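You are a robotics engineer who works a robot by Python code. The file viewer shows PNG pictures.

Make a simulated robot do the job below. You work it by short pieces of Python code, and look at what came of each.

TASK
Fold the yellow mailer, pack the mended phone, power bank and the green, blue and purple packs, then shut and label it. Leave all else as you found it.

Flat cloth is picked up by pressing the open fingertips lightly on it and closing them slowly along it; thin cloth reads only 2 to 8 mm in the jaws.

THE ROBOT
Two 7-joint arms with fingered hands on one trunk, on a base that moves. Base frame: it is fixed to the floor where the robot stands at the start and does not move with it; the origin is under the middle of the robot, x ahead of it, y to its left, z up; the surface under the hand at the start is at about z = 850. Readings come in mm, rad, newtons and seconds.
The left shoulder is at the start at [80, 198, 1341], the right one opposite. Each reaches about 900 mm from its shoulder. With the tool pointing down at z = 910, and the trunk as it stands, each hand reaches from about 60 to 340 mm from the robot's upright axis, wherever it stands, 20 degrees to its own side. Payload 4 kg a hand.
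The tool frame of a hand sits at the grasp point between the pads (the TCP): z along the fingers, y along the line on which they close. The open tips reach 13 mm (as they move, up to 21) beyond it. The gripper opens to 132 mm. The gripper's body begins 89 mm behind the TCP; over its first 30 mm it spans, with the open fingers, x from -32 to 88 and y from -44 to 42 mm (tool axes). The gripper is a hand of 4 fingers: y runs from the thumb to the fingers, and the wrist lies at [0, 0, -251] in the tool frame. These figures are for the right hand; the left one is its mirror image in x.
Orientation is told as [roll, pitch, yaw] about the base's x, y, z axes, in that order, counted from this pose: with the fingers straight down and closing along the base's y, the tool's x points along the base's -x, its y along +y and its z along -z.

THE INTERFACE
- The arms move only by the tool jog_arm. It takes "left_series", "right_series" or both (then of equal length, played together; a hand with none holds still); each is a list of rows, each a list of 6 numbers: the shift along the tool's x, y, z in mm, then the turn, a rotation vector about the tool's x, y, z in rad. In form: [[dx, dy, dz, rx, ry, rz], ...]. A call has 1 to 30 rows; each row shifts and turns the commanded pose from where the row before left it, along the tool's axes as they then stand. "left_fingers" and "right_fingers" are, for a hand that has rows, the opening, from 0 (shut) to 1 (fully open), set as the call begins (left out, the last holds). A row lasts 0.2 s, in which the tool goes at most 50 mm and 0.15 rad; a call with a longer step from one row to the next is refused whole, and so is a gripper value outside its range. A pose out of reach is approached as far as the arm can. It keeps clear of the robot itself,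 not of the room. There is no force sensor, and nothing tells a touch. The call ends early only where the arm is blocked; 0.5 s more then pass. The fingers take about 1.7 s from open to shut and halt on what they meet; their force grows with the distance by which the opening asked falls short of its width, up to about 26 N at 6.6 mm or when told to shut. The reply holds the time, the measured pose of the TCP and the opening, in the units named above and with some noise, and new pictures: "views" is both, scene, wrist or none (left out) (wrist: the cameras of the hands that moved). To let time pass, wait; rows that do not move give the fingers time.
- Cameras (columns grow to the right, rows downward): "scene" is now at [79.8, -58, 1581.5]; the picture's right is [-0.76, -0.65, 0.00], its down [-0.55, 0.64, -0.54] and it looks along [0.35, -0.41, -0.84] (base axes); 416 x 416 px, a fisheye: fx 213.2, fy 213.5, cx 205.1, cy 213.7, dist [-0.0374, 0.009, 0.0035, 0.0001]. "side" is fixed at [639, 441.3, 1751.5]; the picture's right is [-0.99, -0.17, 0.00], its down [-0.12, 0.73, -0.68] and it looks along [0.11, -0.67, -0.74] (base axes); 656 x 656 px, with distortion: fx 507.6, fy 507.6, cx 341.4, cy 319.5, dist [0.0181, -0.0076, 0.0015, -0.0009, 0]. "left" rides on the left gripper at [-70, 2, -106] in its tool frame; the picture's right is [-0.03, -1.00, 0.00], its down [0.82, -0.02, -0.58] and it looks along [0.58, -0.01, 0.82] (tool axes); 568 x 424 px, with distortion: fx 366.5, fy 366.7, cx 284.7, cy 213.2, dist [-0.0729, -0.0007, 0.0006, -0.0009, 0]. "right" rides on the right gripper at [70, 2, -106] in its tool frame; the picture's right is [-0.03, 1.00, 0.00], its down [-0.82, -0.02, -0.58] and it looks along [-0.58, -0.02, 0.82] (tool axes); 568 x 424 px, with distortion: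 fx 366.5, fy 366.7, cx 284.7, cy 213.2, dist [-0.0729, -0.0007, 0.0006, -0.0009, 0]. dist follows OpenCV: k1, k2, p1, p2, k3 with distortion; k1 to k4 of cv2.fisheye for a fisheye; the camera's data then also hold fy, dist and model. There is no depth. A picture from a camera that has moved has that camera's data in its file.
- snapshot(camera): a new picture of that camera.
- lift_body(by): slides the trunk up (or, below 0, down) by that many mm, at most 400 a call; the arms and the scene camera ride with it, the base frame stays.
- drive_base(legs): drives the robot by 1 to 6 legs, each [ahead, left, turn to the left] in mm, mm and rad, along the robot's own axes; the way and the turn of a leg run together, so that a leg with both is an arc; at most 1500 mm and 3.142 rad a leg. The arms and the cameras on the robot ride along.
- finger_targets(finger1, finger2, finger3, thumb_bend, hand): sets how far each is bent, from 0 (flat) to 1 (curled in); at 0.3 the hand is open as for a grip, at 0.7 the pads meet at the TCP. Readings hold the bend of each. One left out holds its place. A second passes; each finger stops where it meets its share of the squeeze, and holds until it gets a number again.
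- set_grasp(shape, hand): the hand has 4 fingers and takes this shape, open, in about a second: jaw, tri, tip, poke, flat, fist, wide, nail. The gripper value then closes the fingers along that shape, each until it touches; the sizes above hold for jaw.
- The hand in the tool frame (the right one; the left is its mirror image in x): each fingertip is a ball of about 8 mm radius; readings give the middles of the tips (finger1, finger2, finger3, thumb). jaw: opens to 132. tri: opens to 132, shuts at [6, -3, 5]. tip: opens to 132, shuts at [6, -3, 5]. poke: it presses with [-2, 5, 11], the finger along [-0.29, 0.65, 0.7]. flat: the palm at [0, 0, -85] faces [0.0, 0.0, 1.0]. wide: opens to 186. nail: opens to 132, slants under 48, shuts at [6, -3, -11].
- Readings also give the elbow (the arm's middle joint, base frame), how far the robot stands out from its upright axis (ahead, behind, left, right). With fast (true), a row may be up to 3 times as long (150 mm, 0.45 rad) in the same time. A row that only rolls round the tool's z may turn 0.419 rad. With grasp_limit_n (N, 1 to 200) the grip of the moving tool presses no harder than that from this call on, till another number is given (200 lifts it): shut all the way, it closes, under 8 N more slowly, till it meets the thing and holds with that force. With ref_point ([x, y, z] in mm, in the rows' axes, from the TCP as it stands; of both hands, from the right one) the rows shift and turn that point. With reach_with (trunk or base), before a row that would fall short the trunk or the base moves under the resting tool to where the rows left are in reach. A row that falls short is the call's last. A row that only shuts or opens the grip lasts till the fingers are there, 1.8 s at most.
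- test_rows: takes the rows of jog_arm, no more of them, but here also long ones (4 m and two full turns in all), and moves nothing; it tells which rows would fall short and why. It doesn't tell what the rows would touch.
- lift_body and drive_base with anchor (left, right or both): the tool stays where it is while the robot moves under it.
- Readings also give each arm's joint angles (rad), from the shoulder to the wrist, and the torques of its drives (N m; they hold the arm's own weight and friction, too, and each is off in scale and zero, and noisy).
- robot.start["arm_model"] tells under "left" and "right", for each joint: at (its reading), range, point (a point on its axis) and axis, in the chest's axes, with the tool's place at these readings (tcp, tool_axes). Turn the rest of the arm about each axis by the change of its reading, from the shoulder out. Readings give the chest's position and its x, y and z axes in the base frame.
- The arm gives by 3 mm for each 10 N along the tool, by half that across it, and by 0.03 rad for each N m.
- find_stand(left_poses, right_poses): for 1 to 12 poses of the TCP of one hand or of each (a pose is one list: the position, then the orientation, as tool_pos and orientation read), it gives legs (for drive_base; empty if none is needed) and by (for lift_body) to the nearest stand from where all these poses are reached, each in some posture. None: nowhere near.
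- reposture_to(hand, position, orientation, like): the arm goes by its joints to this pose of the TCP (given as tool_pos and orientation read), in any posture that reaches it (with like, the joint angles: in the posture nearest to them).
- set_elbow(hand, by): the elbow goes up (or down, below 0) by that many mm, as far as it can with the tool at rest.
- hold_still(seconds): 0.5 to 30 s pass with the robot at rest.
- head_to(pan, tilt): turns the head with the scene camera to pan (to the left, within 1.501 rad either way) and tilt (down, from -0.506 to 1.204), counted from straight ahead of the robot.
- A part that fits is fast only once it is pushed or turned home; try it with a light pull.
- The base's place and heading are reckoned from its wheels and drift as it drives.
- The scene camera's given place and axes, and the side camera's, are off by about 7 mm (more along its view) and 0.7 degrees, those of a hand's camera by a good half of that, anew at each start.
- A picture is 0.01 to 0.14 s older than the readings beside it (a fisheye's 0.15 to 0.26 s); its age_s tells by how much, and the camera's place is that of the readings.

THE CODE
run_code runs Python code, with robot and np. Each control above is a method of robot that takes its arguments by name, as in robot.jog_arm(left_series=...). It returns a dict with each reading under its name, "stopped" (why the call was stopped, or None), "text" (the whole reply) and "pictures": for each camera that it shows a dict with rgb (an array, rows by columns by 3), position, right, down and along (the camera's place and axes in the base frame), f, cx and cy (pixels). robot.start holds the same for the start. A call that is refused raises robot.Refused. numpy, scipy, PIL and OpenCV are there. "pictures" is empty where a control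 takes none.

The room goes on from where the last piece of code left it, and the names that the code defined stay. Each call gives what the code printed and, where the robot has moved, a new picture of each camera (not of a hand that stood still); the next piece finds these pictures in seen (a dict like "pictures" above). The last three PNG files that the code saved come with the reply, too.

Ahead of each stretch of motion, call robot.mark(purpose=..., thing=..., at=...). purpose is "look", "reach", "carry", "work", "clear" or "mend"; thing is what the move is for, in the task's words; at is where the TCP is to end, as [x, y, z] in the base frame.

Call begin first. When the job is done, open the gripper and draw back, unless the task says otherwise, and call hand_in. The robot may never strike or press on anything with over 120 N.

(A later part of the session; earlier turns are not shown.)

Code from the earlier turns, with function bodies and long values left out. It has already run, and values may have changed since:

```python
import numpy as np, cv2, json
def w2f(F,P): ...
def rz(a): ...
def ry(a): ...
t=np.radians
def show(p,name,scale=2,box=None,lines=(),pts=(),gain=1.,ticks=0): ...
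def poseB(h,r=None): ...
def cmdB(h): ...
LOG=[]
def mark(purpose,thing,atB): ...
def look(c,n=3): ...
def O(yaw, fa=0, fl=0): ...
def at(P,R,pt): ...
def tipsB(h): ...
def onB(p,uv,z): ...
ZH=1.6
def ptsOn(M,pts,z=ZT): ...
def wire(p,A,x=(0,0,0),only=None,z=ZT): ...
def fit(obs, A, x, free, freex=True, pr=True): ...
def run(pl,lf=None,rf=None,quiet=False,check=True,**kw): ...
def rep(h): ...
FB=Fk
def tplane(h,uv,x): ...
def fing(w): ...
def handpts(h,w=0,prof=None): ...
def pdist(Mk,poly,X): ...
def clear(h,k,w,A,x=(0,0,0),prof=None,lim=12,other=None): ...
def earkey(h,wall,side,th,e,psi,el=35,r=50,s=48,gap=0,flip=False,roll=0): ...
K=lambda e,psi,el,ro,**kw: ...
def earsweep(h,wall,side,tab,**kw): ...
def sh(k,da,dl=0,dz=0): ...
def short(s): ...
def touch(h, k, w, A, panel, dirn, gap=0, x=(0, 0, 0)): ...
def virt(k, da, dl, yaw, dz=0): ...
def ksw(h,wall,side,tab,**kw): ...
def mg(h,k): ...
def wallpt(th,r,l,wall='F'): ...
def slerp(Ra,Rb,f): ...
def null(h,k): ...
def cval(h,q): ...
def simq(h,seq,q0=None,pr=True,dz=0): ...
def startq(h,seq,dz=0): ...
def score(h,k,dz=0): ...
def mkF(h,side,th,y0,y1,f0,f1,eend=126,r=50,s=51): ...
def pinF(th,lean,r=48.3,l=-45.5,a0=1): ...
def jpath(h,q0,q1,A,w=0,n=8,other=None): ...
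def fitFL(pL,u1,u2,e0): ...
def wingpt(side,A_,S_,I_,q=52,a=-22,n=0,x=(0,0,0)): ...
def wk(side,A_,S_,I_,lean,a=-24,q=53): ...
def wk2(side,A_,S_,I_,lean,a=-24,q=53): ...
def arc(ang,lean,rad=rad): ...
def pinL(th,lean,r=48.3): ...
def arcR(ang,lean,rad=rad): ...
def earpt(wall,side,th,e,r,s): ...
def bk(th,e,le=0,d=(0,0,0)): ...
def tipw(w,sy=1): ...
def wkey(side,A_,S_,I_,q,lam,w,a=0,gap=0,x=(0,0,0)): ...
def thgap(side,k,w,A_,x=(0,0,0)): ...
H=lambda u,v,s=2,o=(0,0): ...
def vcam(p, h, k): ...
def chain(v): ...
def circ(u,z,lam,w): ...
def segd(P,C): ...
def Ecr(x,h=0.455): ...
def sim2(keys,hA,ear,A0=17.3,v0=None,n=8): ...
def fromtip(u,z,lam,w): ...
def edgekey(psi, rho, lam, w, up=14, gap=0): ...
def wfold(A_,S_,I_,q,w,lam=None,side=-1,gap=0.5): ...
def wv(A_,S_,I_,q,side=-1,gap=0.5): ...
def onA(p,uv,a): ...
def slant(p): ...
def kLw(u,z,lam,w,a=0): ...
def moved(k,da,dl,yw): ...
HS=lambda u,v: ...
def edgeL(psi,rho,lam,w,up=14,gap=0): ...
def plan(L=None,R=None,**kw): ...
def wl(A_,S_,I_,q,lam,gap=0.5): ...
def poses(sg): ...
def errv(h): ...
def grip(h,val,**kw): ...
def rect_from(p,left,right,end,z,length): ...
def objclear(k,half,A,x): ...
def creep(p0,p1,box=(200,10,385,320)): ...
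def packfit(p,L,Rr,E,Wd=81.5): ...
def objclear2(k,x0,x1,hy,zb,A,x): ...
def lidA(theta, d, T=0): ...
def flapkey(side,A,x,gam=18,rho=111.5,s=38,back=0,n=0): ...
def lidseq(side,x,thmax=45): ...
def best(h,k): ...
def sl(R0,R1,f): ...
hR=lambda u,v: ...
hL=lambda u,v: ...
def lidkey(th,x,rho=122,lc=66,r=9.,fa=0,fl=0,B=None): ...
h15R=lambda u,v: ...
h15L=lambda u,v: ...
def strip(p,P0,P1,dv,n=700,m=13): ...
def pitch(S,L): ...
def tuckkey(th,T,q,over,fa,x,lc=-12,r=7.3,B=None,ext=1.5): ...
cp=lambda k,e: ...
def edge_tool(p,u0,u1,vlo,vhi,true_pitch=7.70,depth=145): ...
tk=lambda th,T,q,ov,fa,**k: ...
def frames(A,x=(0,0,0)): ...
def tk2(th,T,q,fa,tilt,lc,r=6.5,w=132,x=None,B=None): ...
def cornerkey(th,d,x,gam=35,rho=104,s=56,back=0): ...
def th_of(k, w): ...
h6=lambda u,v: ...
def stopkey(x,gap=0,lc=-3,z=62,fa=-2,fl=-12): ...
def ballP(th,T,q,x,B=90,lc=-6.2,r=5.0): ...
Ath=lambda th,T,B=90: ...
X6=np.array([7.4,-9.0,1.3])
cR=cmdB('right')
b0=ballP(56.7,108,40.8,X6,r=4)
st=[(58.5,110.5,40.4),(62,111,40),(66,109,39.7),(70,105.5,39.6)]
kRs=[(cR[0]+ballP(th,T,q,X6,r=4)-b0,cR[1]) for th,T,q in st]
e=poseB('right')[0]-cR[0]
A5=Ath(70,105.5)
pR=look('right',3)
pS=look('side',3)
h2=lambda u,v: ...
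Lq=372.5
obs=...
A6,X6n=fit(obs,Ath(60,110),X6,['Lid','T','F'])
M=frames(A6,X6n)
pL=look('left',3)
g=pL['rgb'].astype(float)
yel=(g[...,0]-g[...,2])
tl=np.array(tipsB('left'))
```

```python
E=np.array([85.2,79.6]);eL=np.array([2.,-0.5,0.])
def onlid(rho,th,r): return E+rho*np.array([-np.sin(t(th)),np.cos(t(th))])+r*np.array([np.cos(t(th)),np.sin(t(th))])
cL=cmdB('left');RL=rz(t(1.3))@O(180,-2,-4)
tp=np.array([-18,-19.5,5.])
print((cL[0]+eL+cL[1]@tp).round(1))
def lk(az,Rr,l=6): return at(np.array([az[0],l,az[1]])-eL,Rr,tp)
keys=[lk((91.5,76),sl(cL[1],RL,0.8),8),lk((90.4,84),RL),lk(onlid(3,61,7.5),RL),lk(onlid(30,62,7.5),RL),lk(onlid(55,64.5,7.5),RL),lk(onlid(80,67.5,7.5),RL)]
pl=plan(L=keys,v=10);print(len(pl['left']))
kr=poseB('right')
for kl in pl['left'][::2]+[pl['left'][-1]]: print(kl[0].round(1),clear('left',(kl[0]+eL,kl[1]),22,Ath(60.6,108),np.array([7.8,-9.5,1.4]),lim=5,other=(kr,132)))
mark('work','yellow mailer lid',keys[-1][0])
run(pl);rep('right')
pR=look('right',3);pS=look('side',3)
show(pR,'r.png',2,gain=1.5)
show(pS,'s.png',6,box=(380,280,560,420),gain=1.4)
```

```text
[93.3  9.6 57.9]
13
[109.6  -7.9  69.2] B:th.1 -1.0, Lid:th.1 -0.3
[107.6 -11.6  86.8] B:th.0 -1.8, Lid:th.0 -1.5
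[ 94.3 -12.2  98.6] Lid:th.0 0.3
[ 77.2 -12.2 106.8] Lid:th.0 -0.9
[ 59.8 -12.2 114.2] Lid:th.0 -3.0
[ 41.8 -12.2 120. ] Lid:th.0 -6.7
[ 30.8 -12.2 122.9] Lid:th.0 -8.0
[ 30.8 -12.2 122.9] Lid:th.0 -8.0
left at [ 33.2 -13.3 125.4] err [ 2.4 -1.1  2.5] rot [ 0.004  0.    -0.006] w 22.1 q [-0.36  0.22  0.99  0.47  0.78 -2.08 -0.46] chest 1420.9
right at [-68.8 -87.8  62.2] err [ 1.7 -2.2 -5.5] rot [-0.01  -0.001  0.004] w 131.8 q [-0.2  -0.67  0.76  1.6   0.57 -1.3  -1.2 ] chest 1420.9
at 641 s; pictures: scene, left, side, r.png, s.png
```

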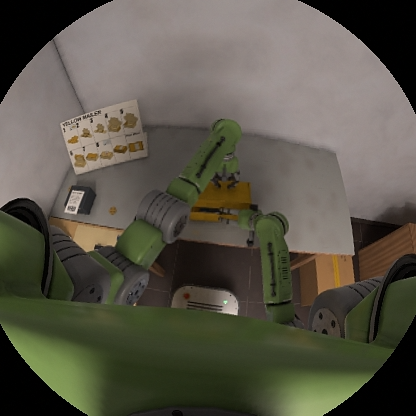

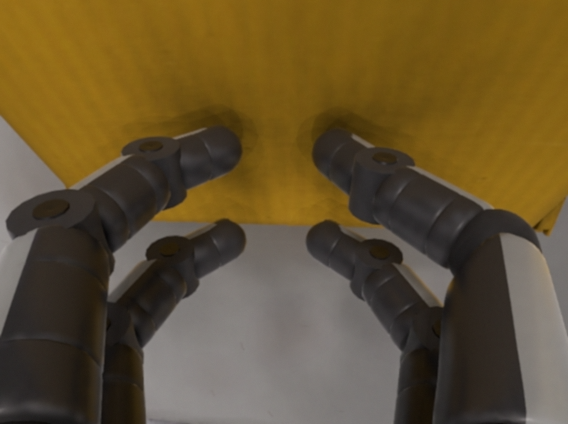

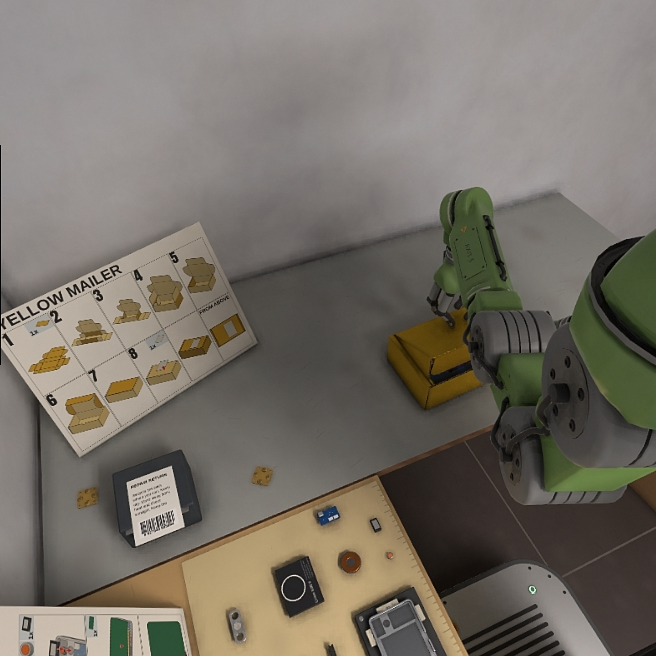

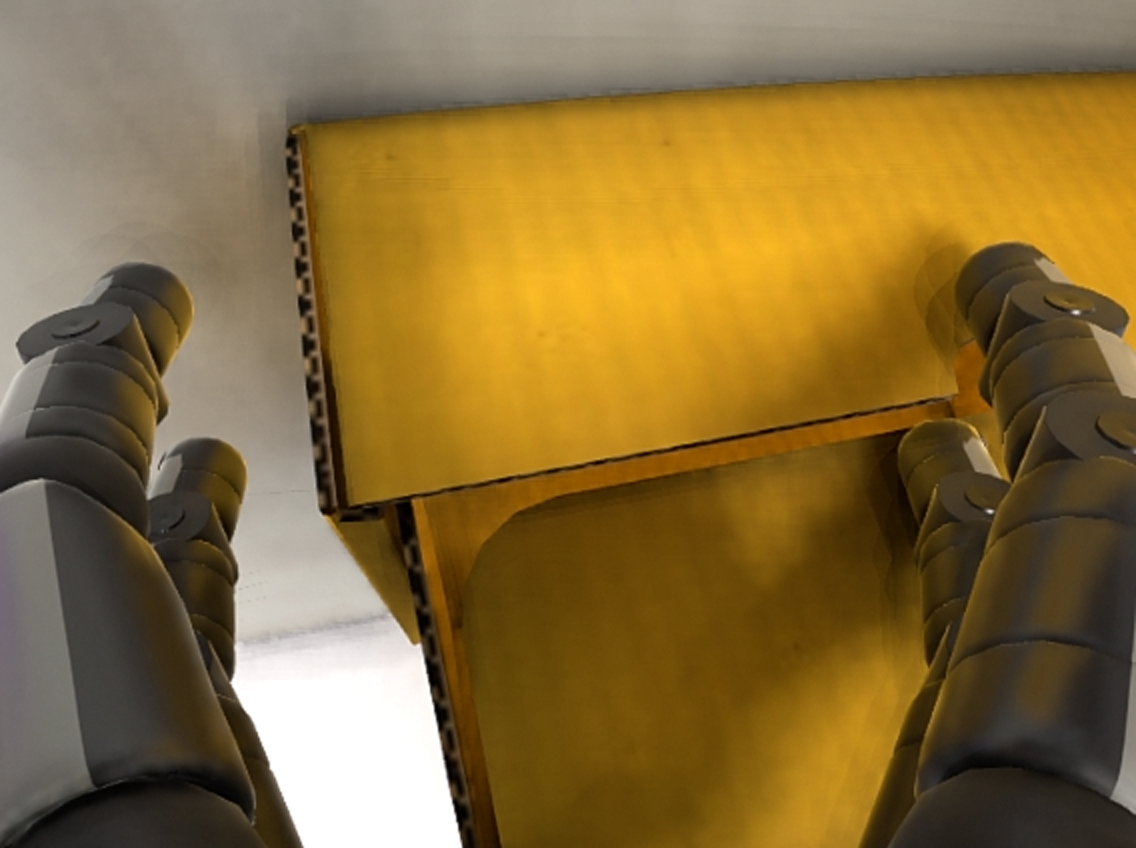

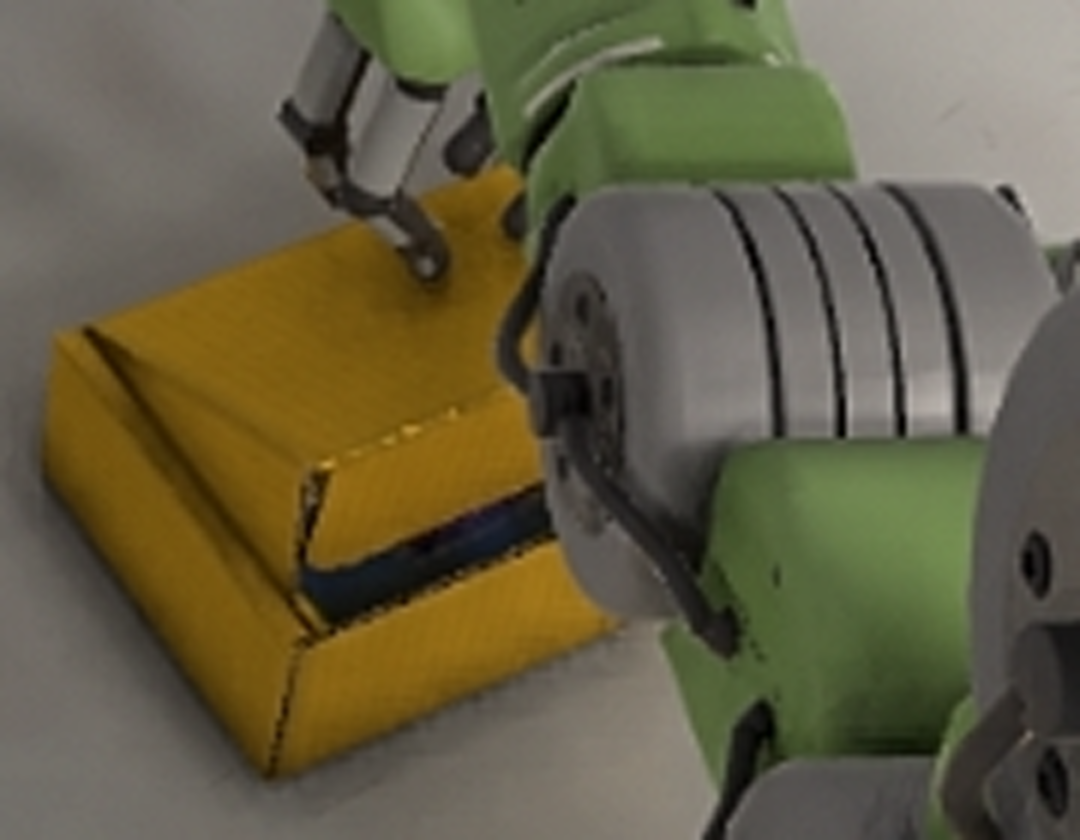

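```python
obs=[(pS,'Lid',(303.5,109),h6(322,467)),(pS,'T',((Lq,-80),(Lq,80)),h6(360,565)),(pS,'T',((Lq,-80),(Lq,80)),h6(540,485)),
     (pS,'AL',(76.5,197),h6(58,335)),(pS,'AL',(-76.5,197),h6(300,645)),(pS,'AL',(-76.5,119.5),h6(270,777)),(pS,'F',((-153.3,-80),(-153.3,80)),h6(350,622)),(pS,'F',((-153.3,-80),(-153.3,80)),h6(540,543)),
     (pR,'T',((Lq,-80),(Lq,80)),h2(560,495)),(pR,'T',((Lq,-80),(Lq,80)),h2(880,437)),
     (pR,'F',((-153.3,-80),(-153.3,80)),h2(370,505)),(pR,'F',((-153.3,-80),(-153.3,80)),h2(900,406)),(pR,'AR',(76.5,-197),h2(411,644)),(pR,'AR',(-76.5,-197),h2(325,512)),(pR,'AR',(-76.5,-119.5),h2(293,130))]
A7,X7=fit(obs,Ath(63,120),np.array([-5,-10,1.]),['Lid','T','F'])
M=frames(A7,(0,0,0));print('edge outer',ptsOn(M['T'],[(Lq,0)],0.35).round(1),'front inner top',ptsOn(M['F'],[(-153.3,50)],2.85).round(1))
M=frames(A7,X7);print('R tips in T',(np.linalg.inv(M['T'])@np.c_[tipsB('right'),np.ones(4)].T).T[:2,:3].round(1)-[300.5,0,0], np.round(tipsB('right'),1)[:2])
print('L tips in Lid',(np.linalg.inv(M['Lid'])@np.c_[tipsB('left'),np.ones(4)].T).T[:,:3].round(1)-[153,0,0])
print(clear('right',poseB('right'),132,A7,X7,lim=20))
for r in LOG[-3:]: print(r['right_joint torques'],r['right_fingertips'],r['left_joint torques'])
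show(pS,'s.png',12,box=(410,340,480,400),gain=1.7)
show(pR,'n.png',8,box=(420,140,540,290),gain=2.2)
pC=look('scene',3);show(pC,'c.png',7,box=(170,140,300,260),gain=1.4)
```

```text
x [-4.2 -8.8  2.2] {'Lid': 62.5, 'T': 118.9, 'F': 88.6} res [ 1.1 -0.6 -0.5  0.3  2.6 -1.4  1.3 -0.2  1.8 -0.3  1.   0.7 -0.4  0.7
  0.4 -1.4  0.   1.1  3.3  2.1 -2.5 -1. ]
edge outer [[-56.5   0.   75.5]] front inner top [[-77.1  50.   78.4]]
R tips in T [[ 82.2  -3.2 -34.4]
 [ 64.7  -3.9  -2.9]] [[-95.  -15.5  64.4]
 [-63.9 -15.   82.7]]
L tips in Lid [[ 71.3 -24.6  -9.6]
 [ 38.7 -25.  -26.5]
 [ 37.6  12.5 -24.6]
 [ 69.8  13.1  -8.8]]
T:f2.0 -4.6, F:f1.0 3.4, AR:f3.1.5 15.8, SR:f3.1.5 16.6, eFR:f3.1.25 18.1
[1.88, 4.6, 8.46, 5.29, -0.07, 0.61, 0.2] [[17.9, 74.7, 4.8], [-17.6, 75.0, 5.3], [-18.7, -73.1, 4.4], [19.1, -74.2, 5.4]] [-2.35, 11.84, 13.03, 5.95, 0.71, -0.21, -0.07]
[0.19, 4.99, 8.85, 5.61, 0.26, 0.69, 0.22] [[17.9, 74.7, 4.8], [-18.4, 70.2, 5.6], [-18.7, -73.1, 4.4], [19.1, -74.2, 5.4]] [-2.43, 11.86, 12.95, 5.92, 0.75, -0.13, -0.08]
[1.16, 5.68, 10.4, 7.26, 0.37, 1.17, 0.35] [[17.9, 74.7, 4.8], [-18.1, 73.4, 5.5], [-18.7, -73.1, 4.4], [19.1, -74.2, 5.4]] [-2.43, 7.17, 10.05, 4.02, 0.72, -0.38, 0.06]
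at 641 s; pictures: s.png, n.png, c.png
```

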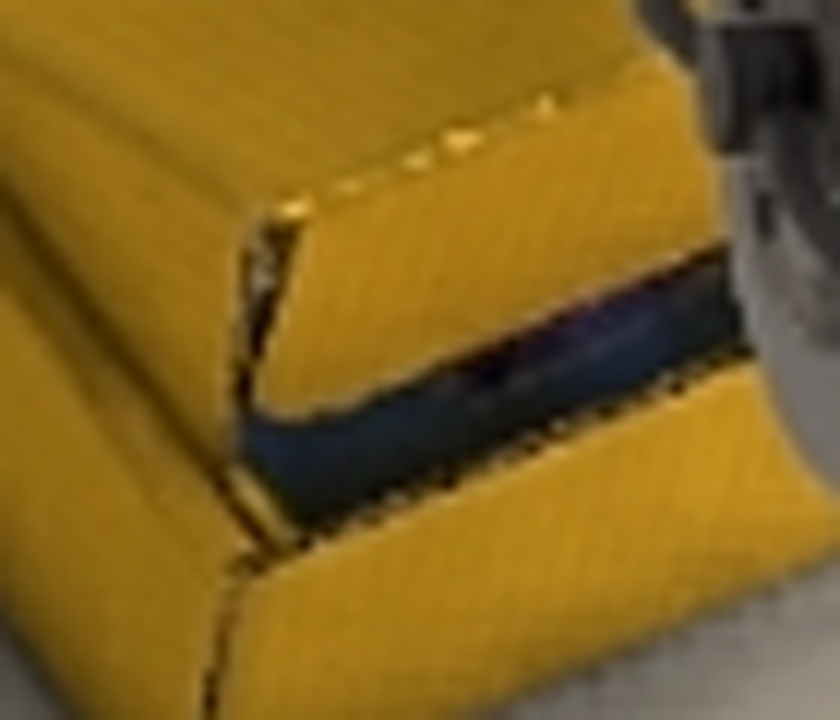

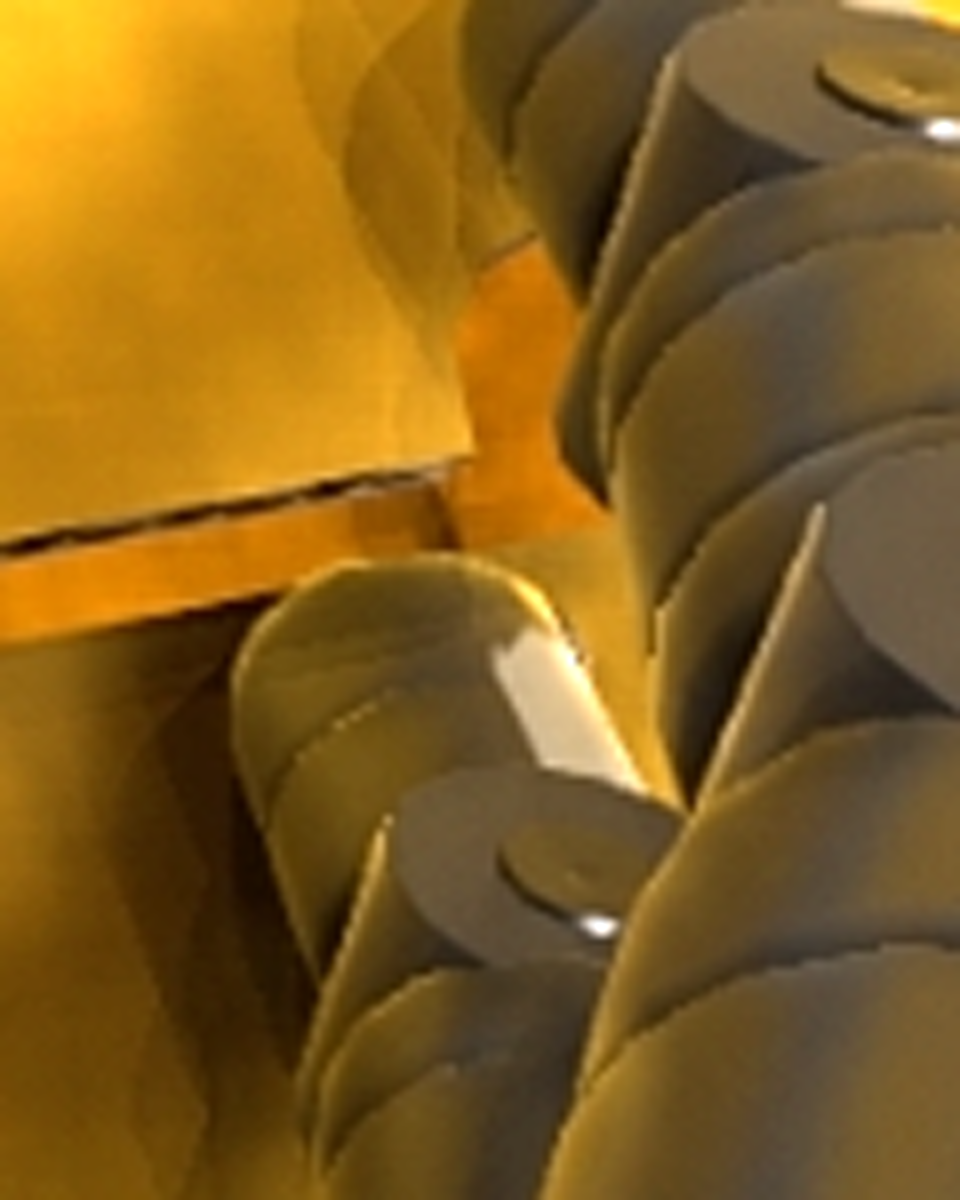

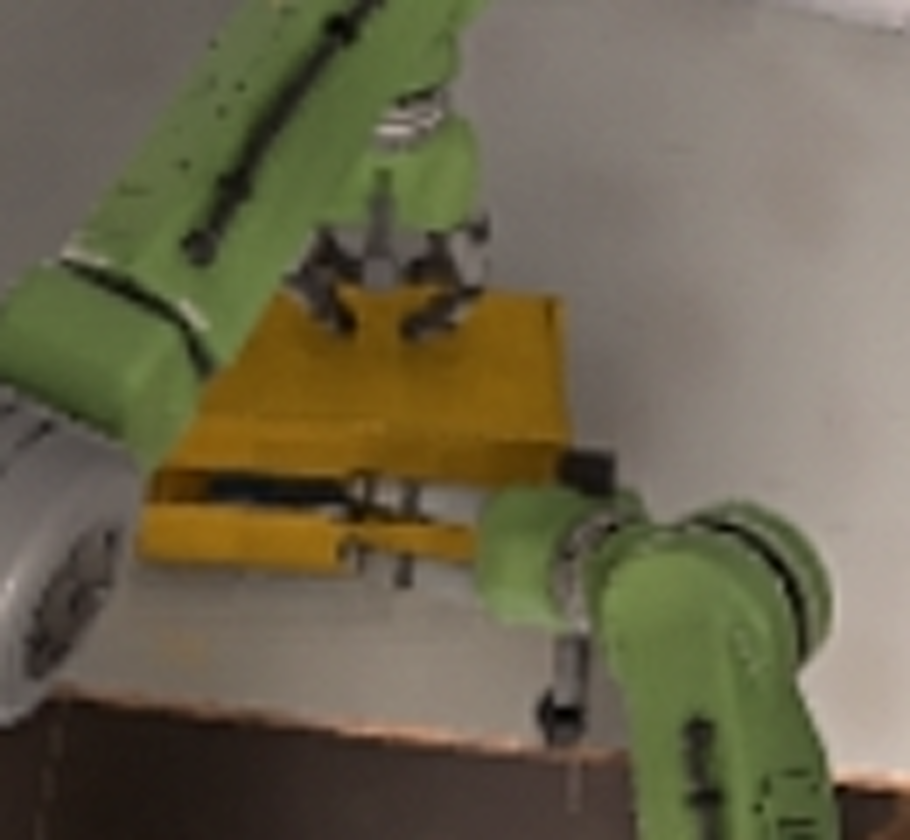

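```python
Hn=np.array([X7[0]+76.5,78.])
def arcL(dth,c0,b0):
    v=b0[[0,2]]-Hn;c,s=np.cos(t(dth)),np.sin(t(dth));w=np.array([c*v[0]-s*v[1],s*v[0]+c*v[1]])
    d=w-v;return (c0[0]+[d[0],0,d[1]],c0[1])
cL0=cmdB('left');bL0=np.array(tipsB('left'))[3];cR=cmdB('right')
kL=[arcL(d,cL0,bL0) for d in (4,8)];print([(k[0]-cL0[0]).round(1) for k in kL])
kR=[(cR[0]+[-5,0,-1],cR[1]),(cR[0]+[-12,0,0],cR[1])]
mark('work','yellow mailer lid',kL[-1][0])
run(plan(L=kL,R=kR,v=3.5))
pR=look('right',3);pS=look('side',3)
show(pR,'r.png',2,gain=1.5)
show(pS,'s.png',6,box=(380,280,560,420),gain=1.4)
r=LOG[-1];print(r['right_joint torques'],r['right_fingertips'],r['left_joint torques'],r['left_fingertips'])
```

```text
[array([-2.8,  0. , -4.1]), array([-5.2,  0. , -8.4])]
left at [ 28.7 -13.1 119.8] err [ 3.1 -0.9  5.4] rot [ 0.003  0.001 -0.004] w 19.8 q [-0.36  0.19  0.99  0.49  0.77 -2.06 -0.46] chest 1419.4
right at [-82.1 -87.8  65.6] err [ 0.4 -2.3 -2.1] rot [-0.008  0.     0.002] w 131.8 q [-0.2  -0.72  0.76  1.64  0.56 -1.29 -1.19] chest 1419.4
[0.66, 5.43, 9.61, 7.47, 0.51, 1.26, 0.31] [[17.9, 74.7, 4.8], [-18.0, 74.2, 5.3], [-18.7, -73.1, 4.4], [19.1, -74.2, 5.4]] [-2.46, 6.77, 9.67, 3.66, 0.78, -0.29, 0.01] [[-18.2, 18.7, 6.4], [18.5, 18.3, 5.1], [17.8, -19.2, 4.8], [-19.1, -19.3, 5.7]]
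at 642 s; pictures: scene, right, left, side, r.png, s.png
```

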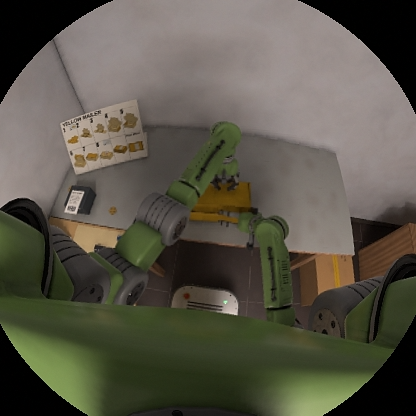

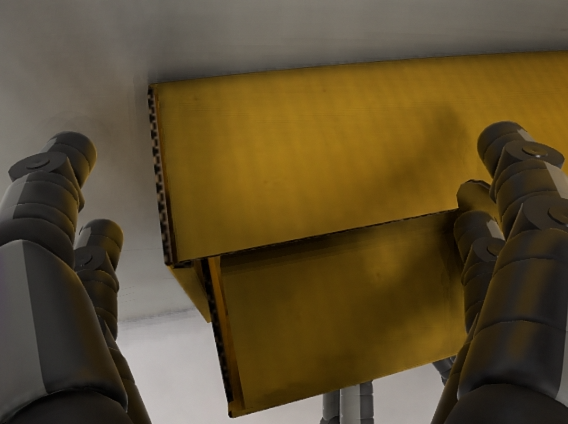

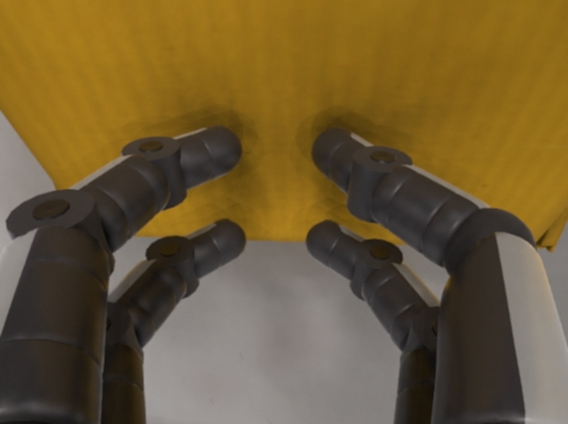

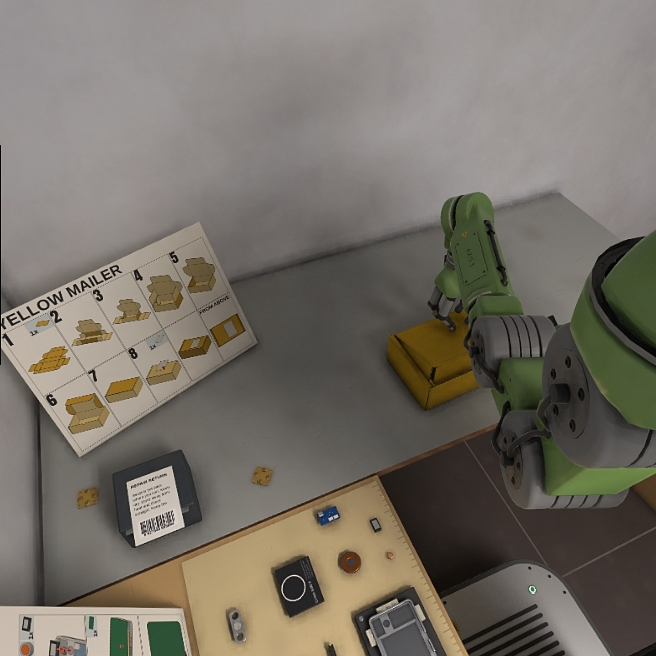

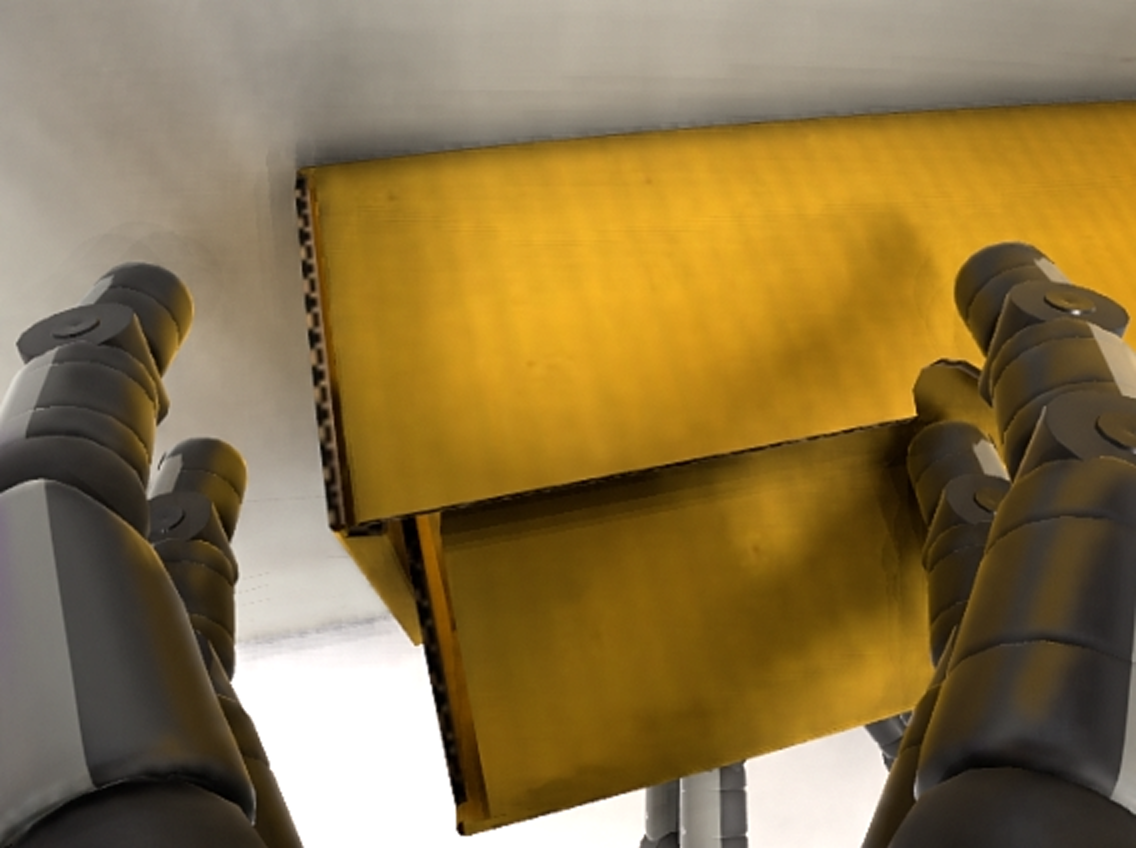

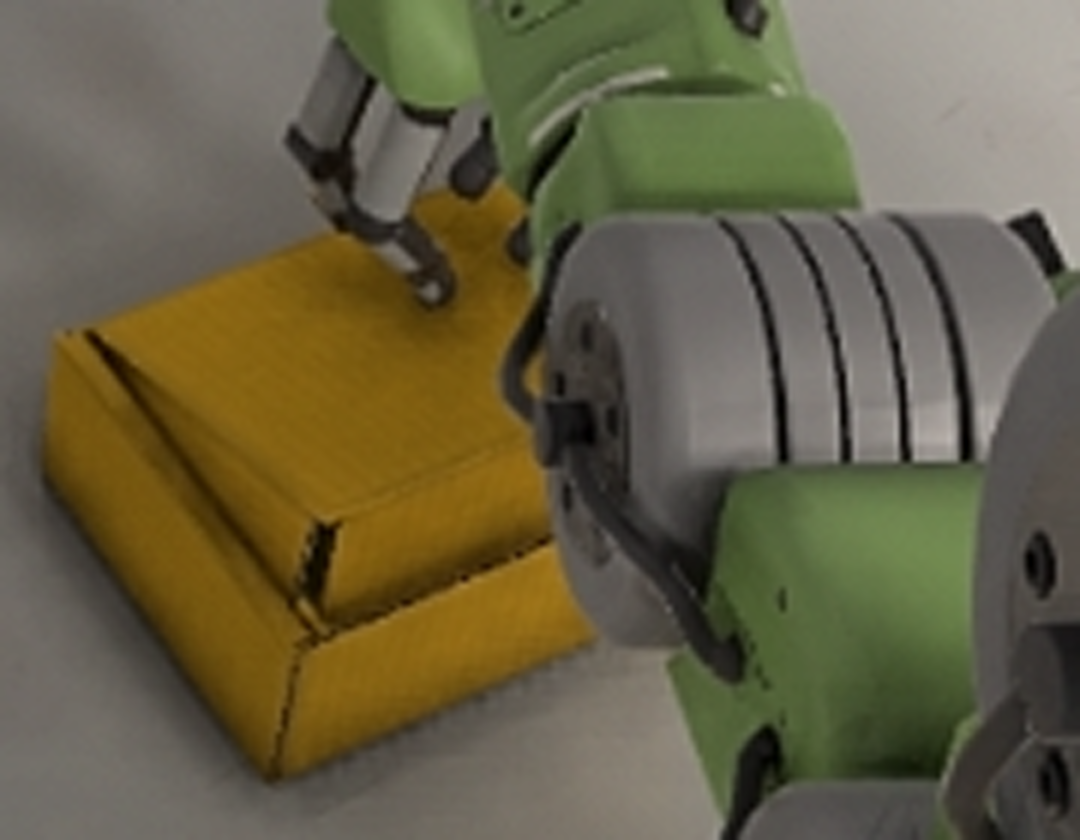

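```python
cL=cmdB('left');cR=cmdB('right')
kR=[(cR[0]+[-14,0,4],cR[1]),(cR[0]+[-38,-12,14],cR[1])]
kL=[(cL[0]+[0,0,0],cL[1]),(cL[0]+[-3,0,-8],cL[1]),(cL[0]+[-5.2,0,-17],cL[1]),(cL[0]+[-6,0,-24.5],cL[1])]
plr=plan(R=kR,v=12)['right'];pll=plan(L=kL[1:],v=4.5)['left']
pll=[cL]*1+pll;plr=plr+[plr[-1]]*(len(pll)-len(plr));print(len(pll))
simq('right',plr[:6])
mark('work','yellow mailer lid',kL[-1][0])
run({'left':pll,'right':plr})
pR=look('right',3);pS=look('side',3)
show(pR,'r.png',2,gain=1.5)
show(pS,'s.png',6,box=(380,280,560,420),gain=1.4)
r=LOG[-1];print(r['left_joint torques'],r['left_fingertips'],np.round(tipsB('left'),1))
```

```text
9
Traceback (most recent call last):
  File "code389", line 6, in <module>
    simq('right',plr[:6])
    ~~~~^^^^^^^^^^^^^^^^^
  File "code123", line 7, in simq
    pc,Rc=toChest(k[0],k[1]);c=[x for x in ik_all(h,pc-[0,0,dz],Rc,0.01) if x[1][5]<0 and x[0]>0.01]
                                           ~~~~~~^^^^^^^^^^^^^^^^^^^^^^^
  File "code8", line 24, in ik_all
    j6=sg*np.arccos(c6);R6=rv(A6,j6)
                           ~~^^^^^^^
  File "code7", line 7, in rv
    a=a/np.linalg.norm(a);K=np.array([[0,-a[2],a[1]],[a[2],0,-a[0]],[-a[1],a[0],0]])
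        ~~~~~~~~~~~~~~^^^
TypeError: unsupported operand type(s) for *: 'dict' and 'dict'
at 642 s; pictures: none, as the robot has not moved
```

```python
A6=np.array([0,-np.sqrt(3)/2,0.5])
simq('right',plr[:6])
mark('work','yellow mailer lid',kL[-1][0])
run({'left':pll,'right':plr})
pR=look('right',3);pS=look('side',3)
show(pR,'r.png',2,gain=1.5)
show(pS,'s.png',6,box=(380,280,560,420),gain=1.4)
r=LOG[-1];print(r['left_joint torques'],r['left_fingertips'],np.round(tipsB('left'),1))
```

```text
right margin 0.43 0.40 0.36 0.32 0.29 0.28 
   body 140 139 137 134 130 129 
   end [-0.18 -0.87  0.78  1.77  0.58 -1.3  -1.2 ]
left at [ 22.  -12.1  94. ] err [2.4 0.1 4.1] rot [ 0.005 -0.004  0.001] w 23.2 q [-0.37  0.17  0.95  0.51  0.73 -1.99 -0.49] chest 1420.3
right at [-118.9  -97.6   79.7] err [ 1.7 -0.1 -2. ] rot [-0.005  0.    -0.004] w 131.1 q [-0.18 -0.86  0.77  1.76  0.58 -1.3  -1.21] chest 1420.3
[-2.41, 6.99, 10.37, 4.6, 0.47, 0.3, -0.11] [[-18.2, 18.7, 6.4], [18.5, 18.3, 5.1], [18.0, -17.7, 3.9], [-18.8, -20.8, 6.1]] [[  4.1 -31.5  89.4]
 [ 40.8 -30.2  89.5]
 [ 39.4   5.7  88.4]
 [  2.5   7.9  87.1]]
at 645 s; pictures: scene, right, left, side, r.png, s.png
```

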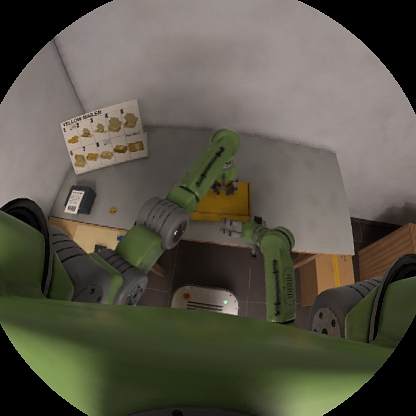

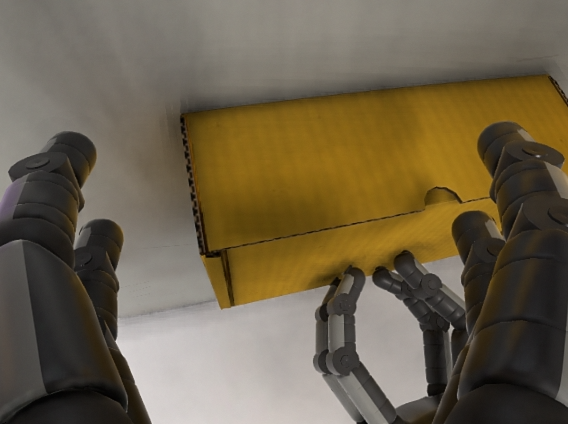

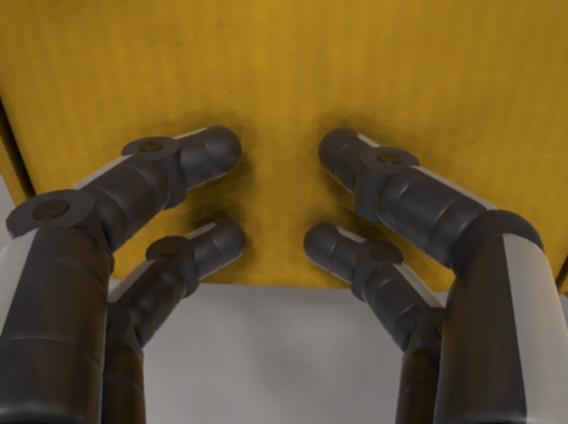

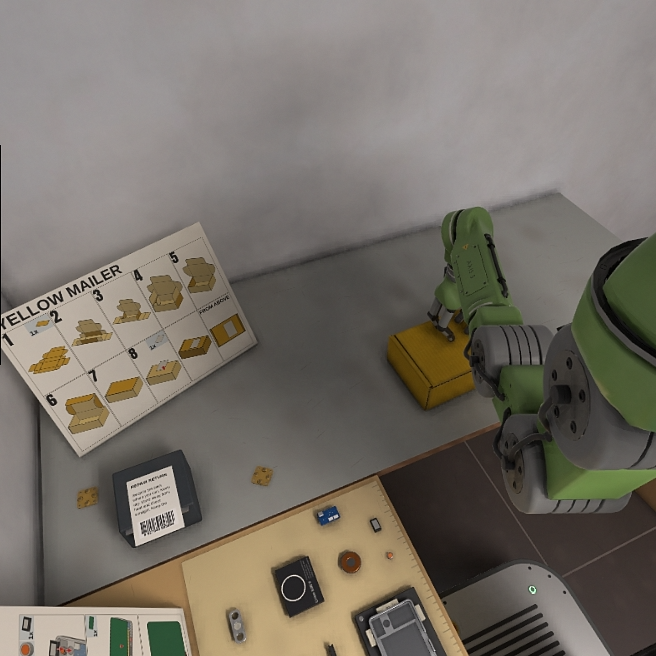

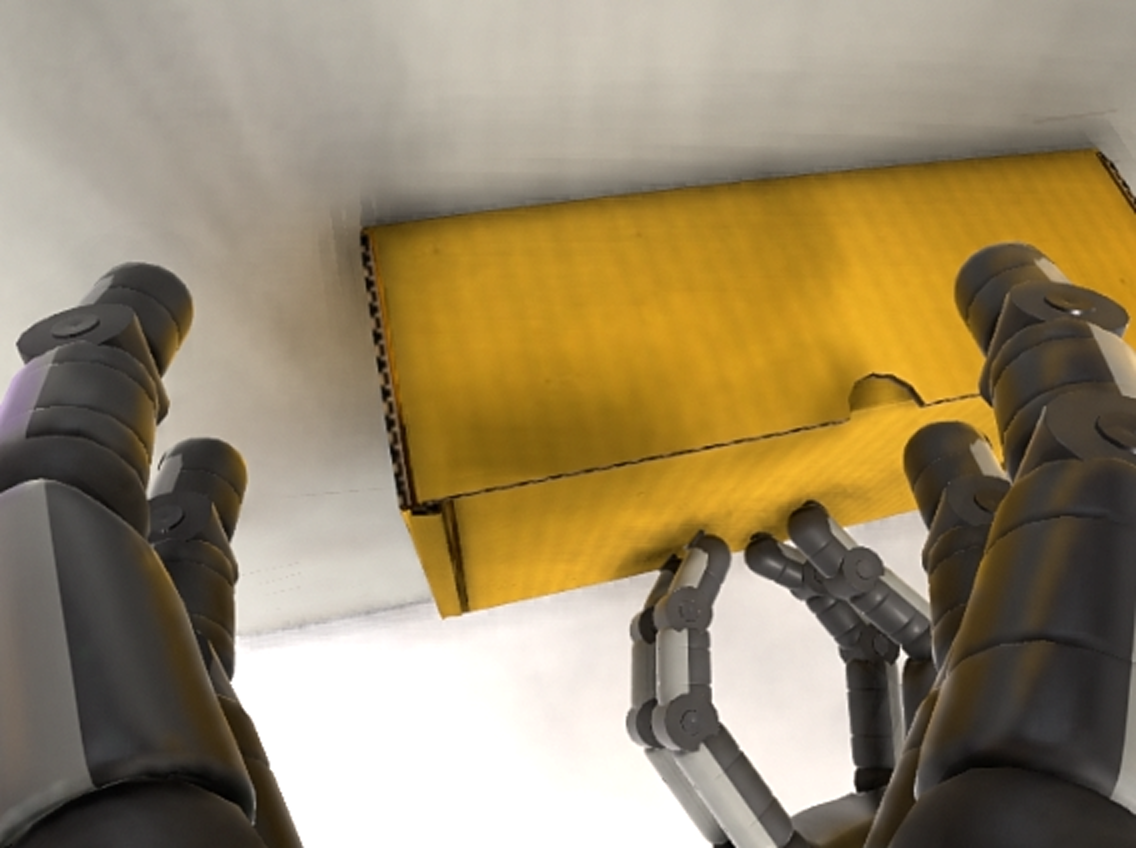

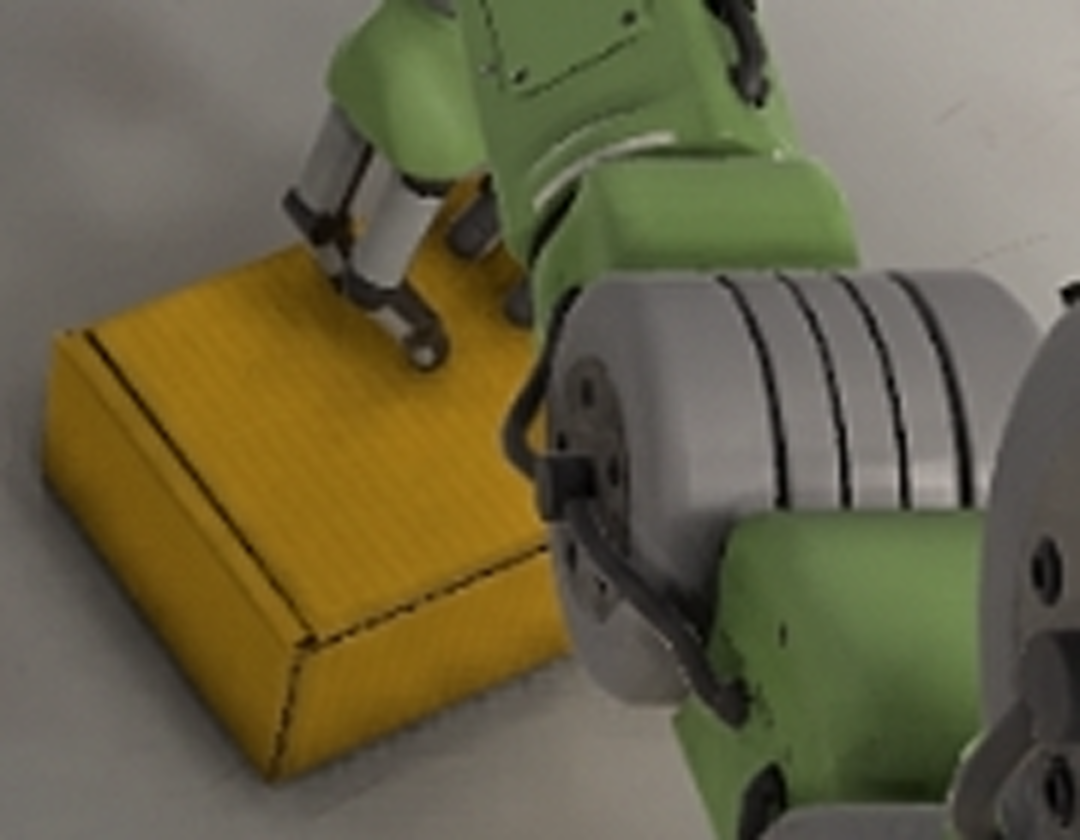

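```python
pS=look('side',10)
show(pS,'s.png',9,box=(100,440,215,560),gain=1.1,ticks=10)
show(pS,'n.png',9,box=(135,305,260,410),gain=1.05)
print(w2f(FB,pS['position']))
```

```text
[-546.42990915  500.23284231  894.91303406]
at 645 s; pictures: s.png, n.png
```

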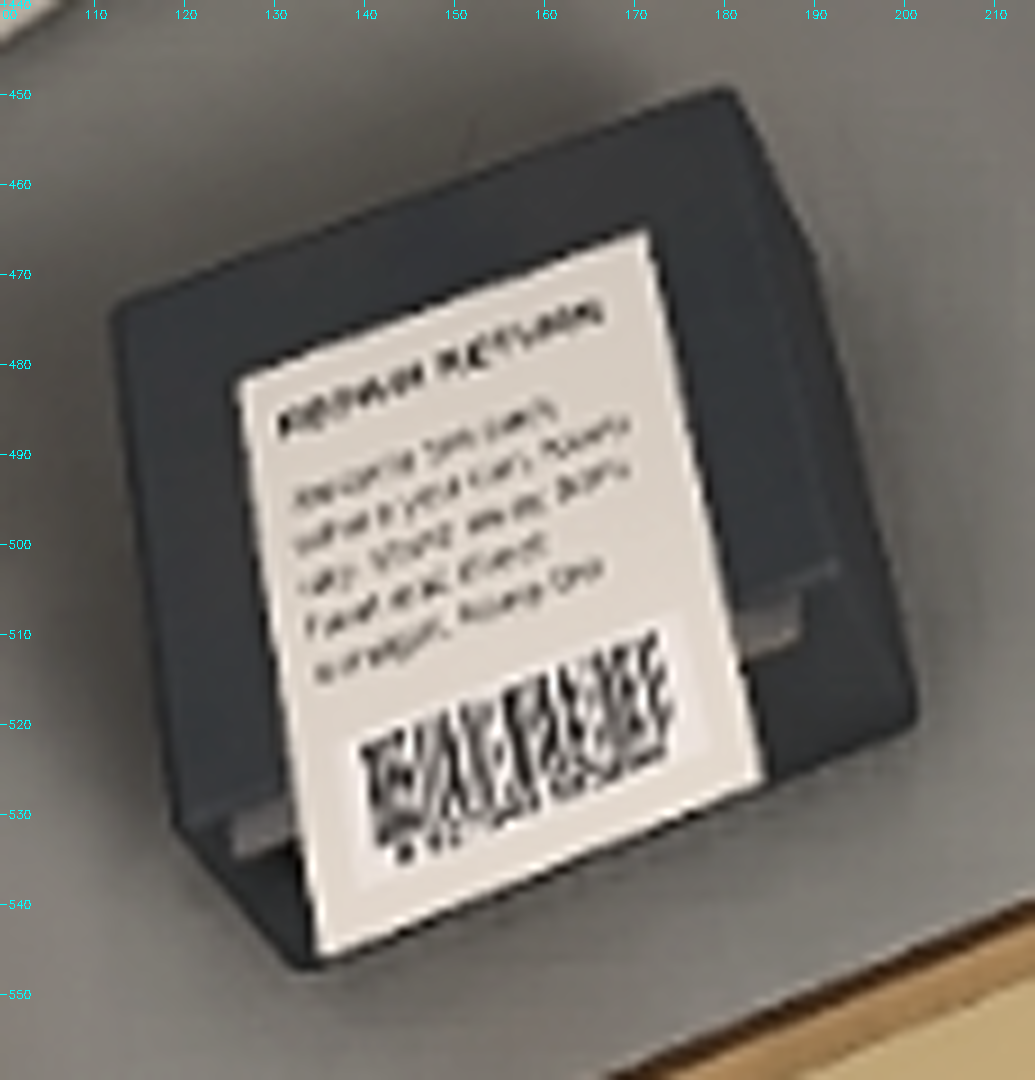

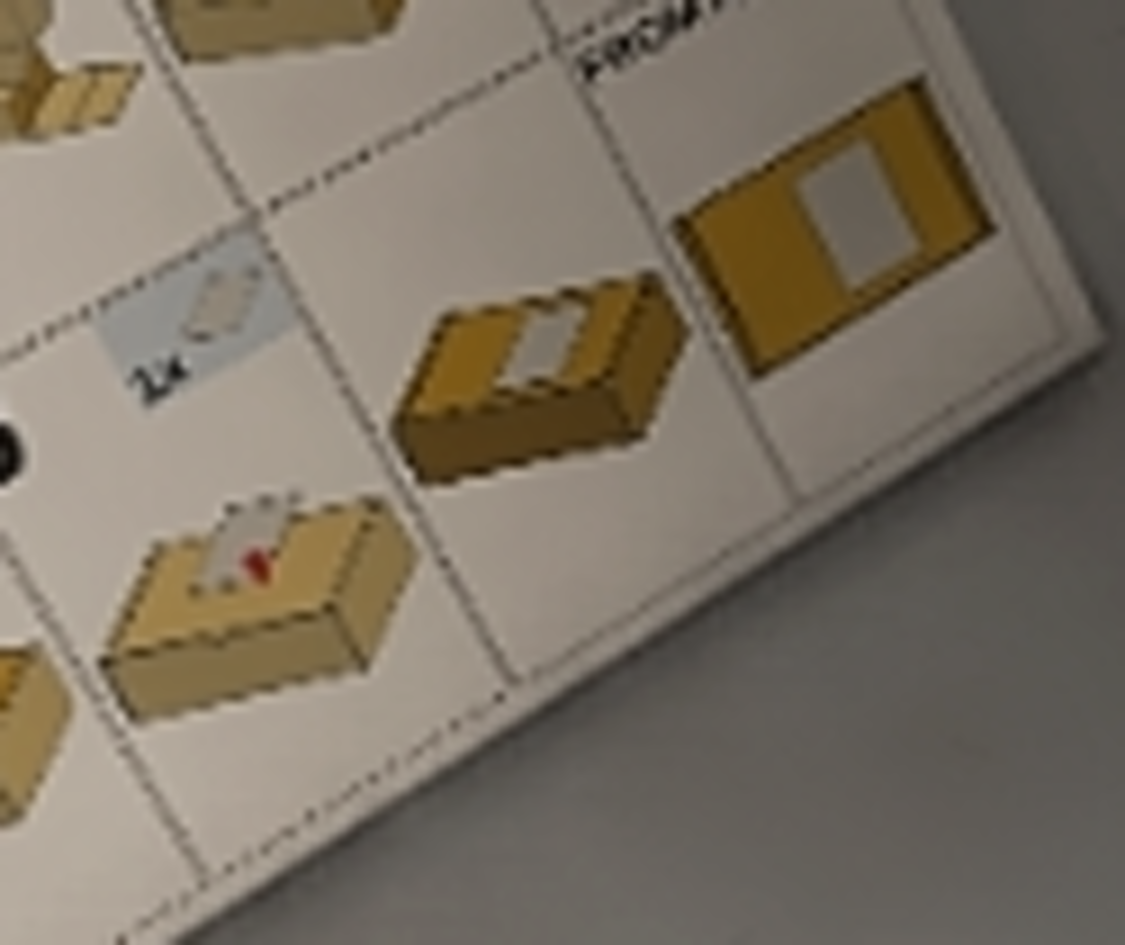

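```python
h9=lambda u,v:np.array(H(u,v,9,(100,440)))
bot=[onB(pS,h9(*q),0)[0] for q in ((300,972),(920,722))];print('bottom front',np.round(bot,1))
for b,q in zip(bot,((174,822),(842,568))):
    zs=np.arange(40,120,.5);e=[np.linalg.norm(onB(pS,h9(*q),z)[0][:2]-b[:2]) for z in zs];print('h',zs[np.argmin(e)],min(e))
for z in (78,84):
    print(z,'top',np.round([onB(pS,h9(*q),z)[0][:2] for q in ((108,308),(734,83),(842,568),(174,822))],1).tolist())
    C=np.array([onB(pS,h9(*q),z)[0][:2] for q in ((237,383),(645,229),(766,778),(320,958))]);print('  label',C.round(1).tolist(),[round(np.linalg.norm(C[i]-C[(i+1)%4]),1) for i in range(4)])
    print('  bar',np.round([onB(pS,h9(*q),z-3)[0][:2] for q in ((235,858),(800,640))],1).tolist())
Hm=cv2.getPerspectiveTransform(np.float32([(678,222),(920,80),(992,228),(757,378)]),np.float32([(78,120.75),(78,-120.75),(-78,-120.75),(-78,120.75)]))
q=cv2.perspectiveTransform(np.float32([[(798,178),(868,137),(919,250),(849,293)]]),Hm)[0];print(q.round(1),q.mean(0))
pC=look('scene',5);show(pC,'c.png',12,box=(50,170,125,235),gain=1.3)
```

```text
bottom front [[-122.9  699.1    0. ]
 [-123.8  582.4    0. ]]
h 74.0 0.16804183495080902
h 71.5 0.1112110845501696
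78 top [[-20.6, 697.7], [-21.5, 580.1], [-127.2, 581.8], [-124.8, 698.3]]
  label [[-45.9, 677.4], [-45.6, 601.9], [-159.4, 602.2], [-158.8, 678.3]] [np.float64(75.5), np.float64(113.8), np.float64(76.1), np.float64(112.9)]
  bar [[-134.0, 690.1], [-135.8, 591.9]]
84 top [[-24.4, 696.2], [-25.3, 579.5], [-130.2, 581.2], [-127.9, 696.8]]
  label [[-49.6, 676.1], [-49.3, 601.2], [-162.2, 601.5], [-161.6, 677.0]] [np.float64(75.0), np.float64(112.9), np.float64(75.5), np.float64(112.1)]
  bar [[-137.1, 688.7], [-138.8, 591.3]]
[[ 57.2  14.9]
 [ 56.8 -55.9]
 [-58.4 -52.2]
 [-57.4  19.6]] [ -0.4437046 -18.387966 ]
at 645 s; pictures: c.png
```

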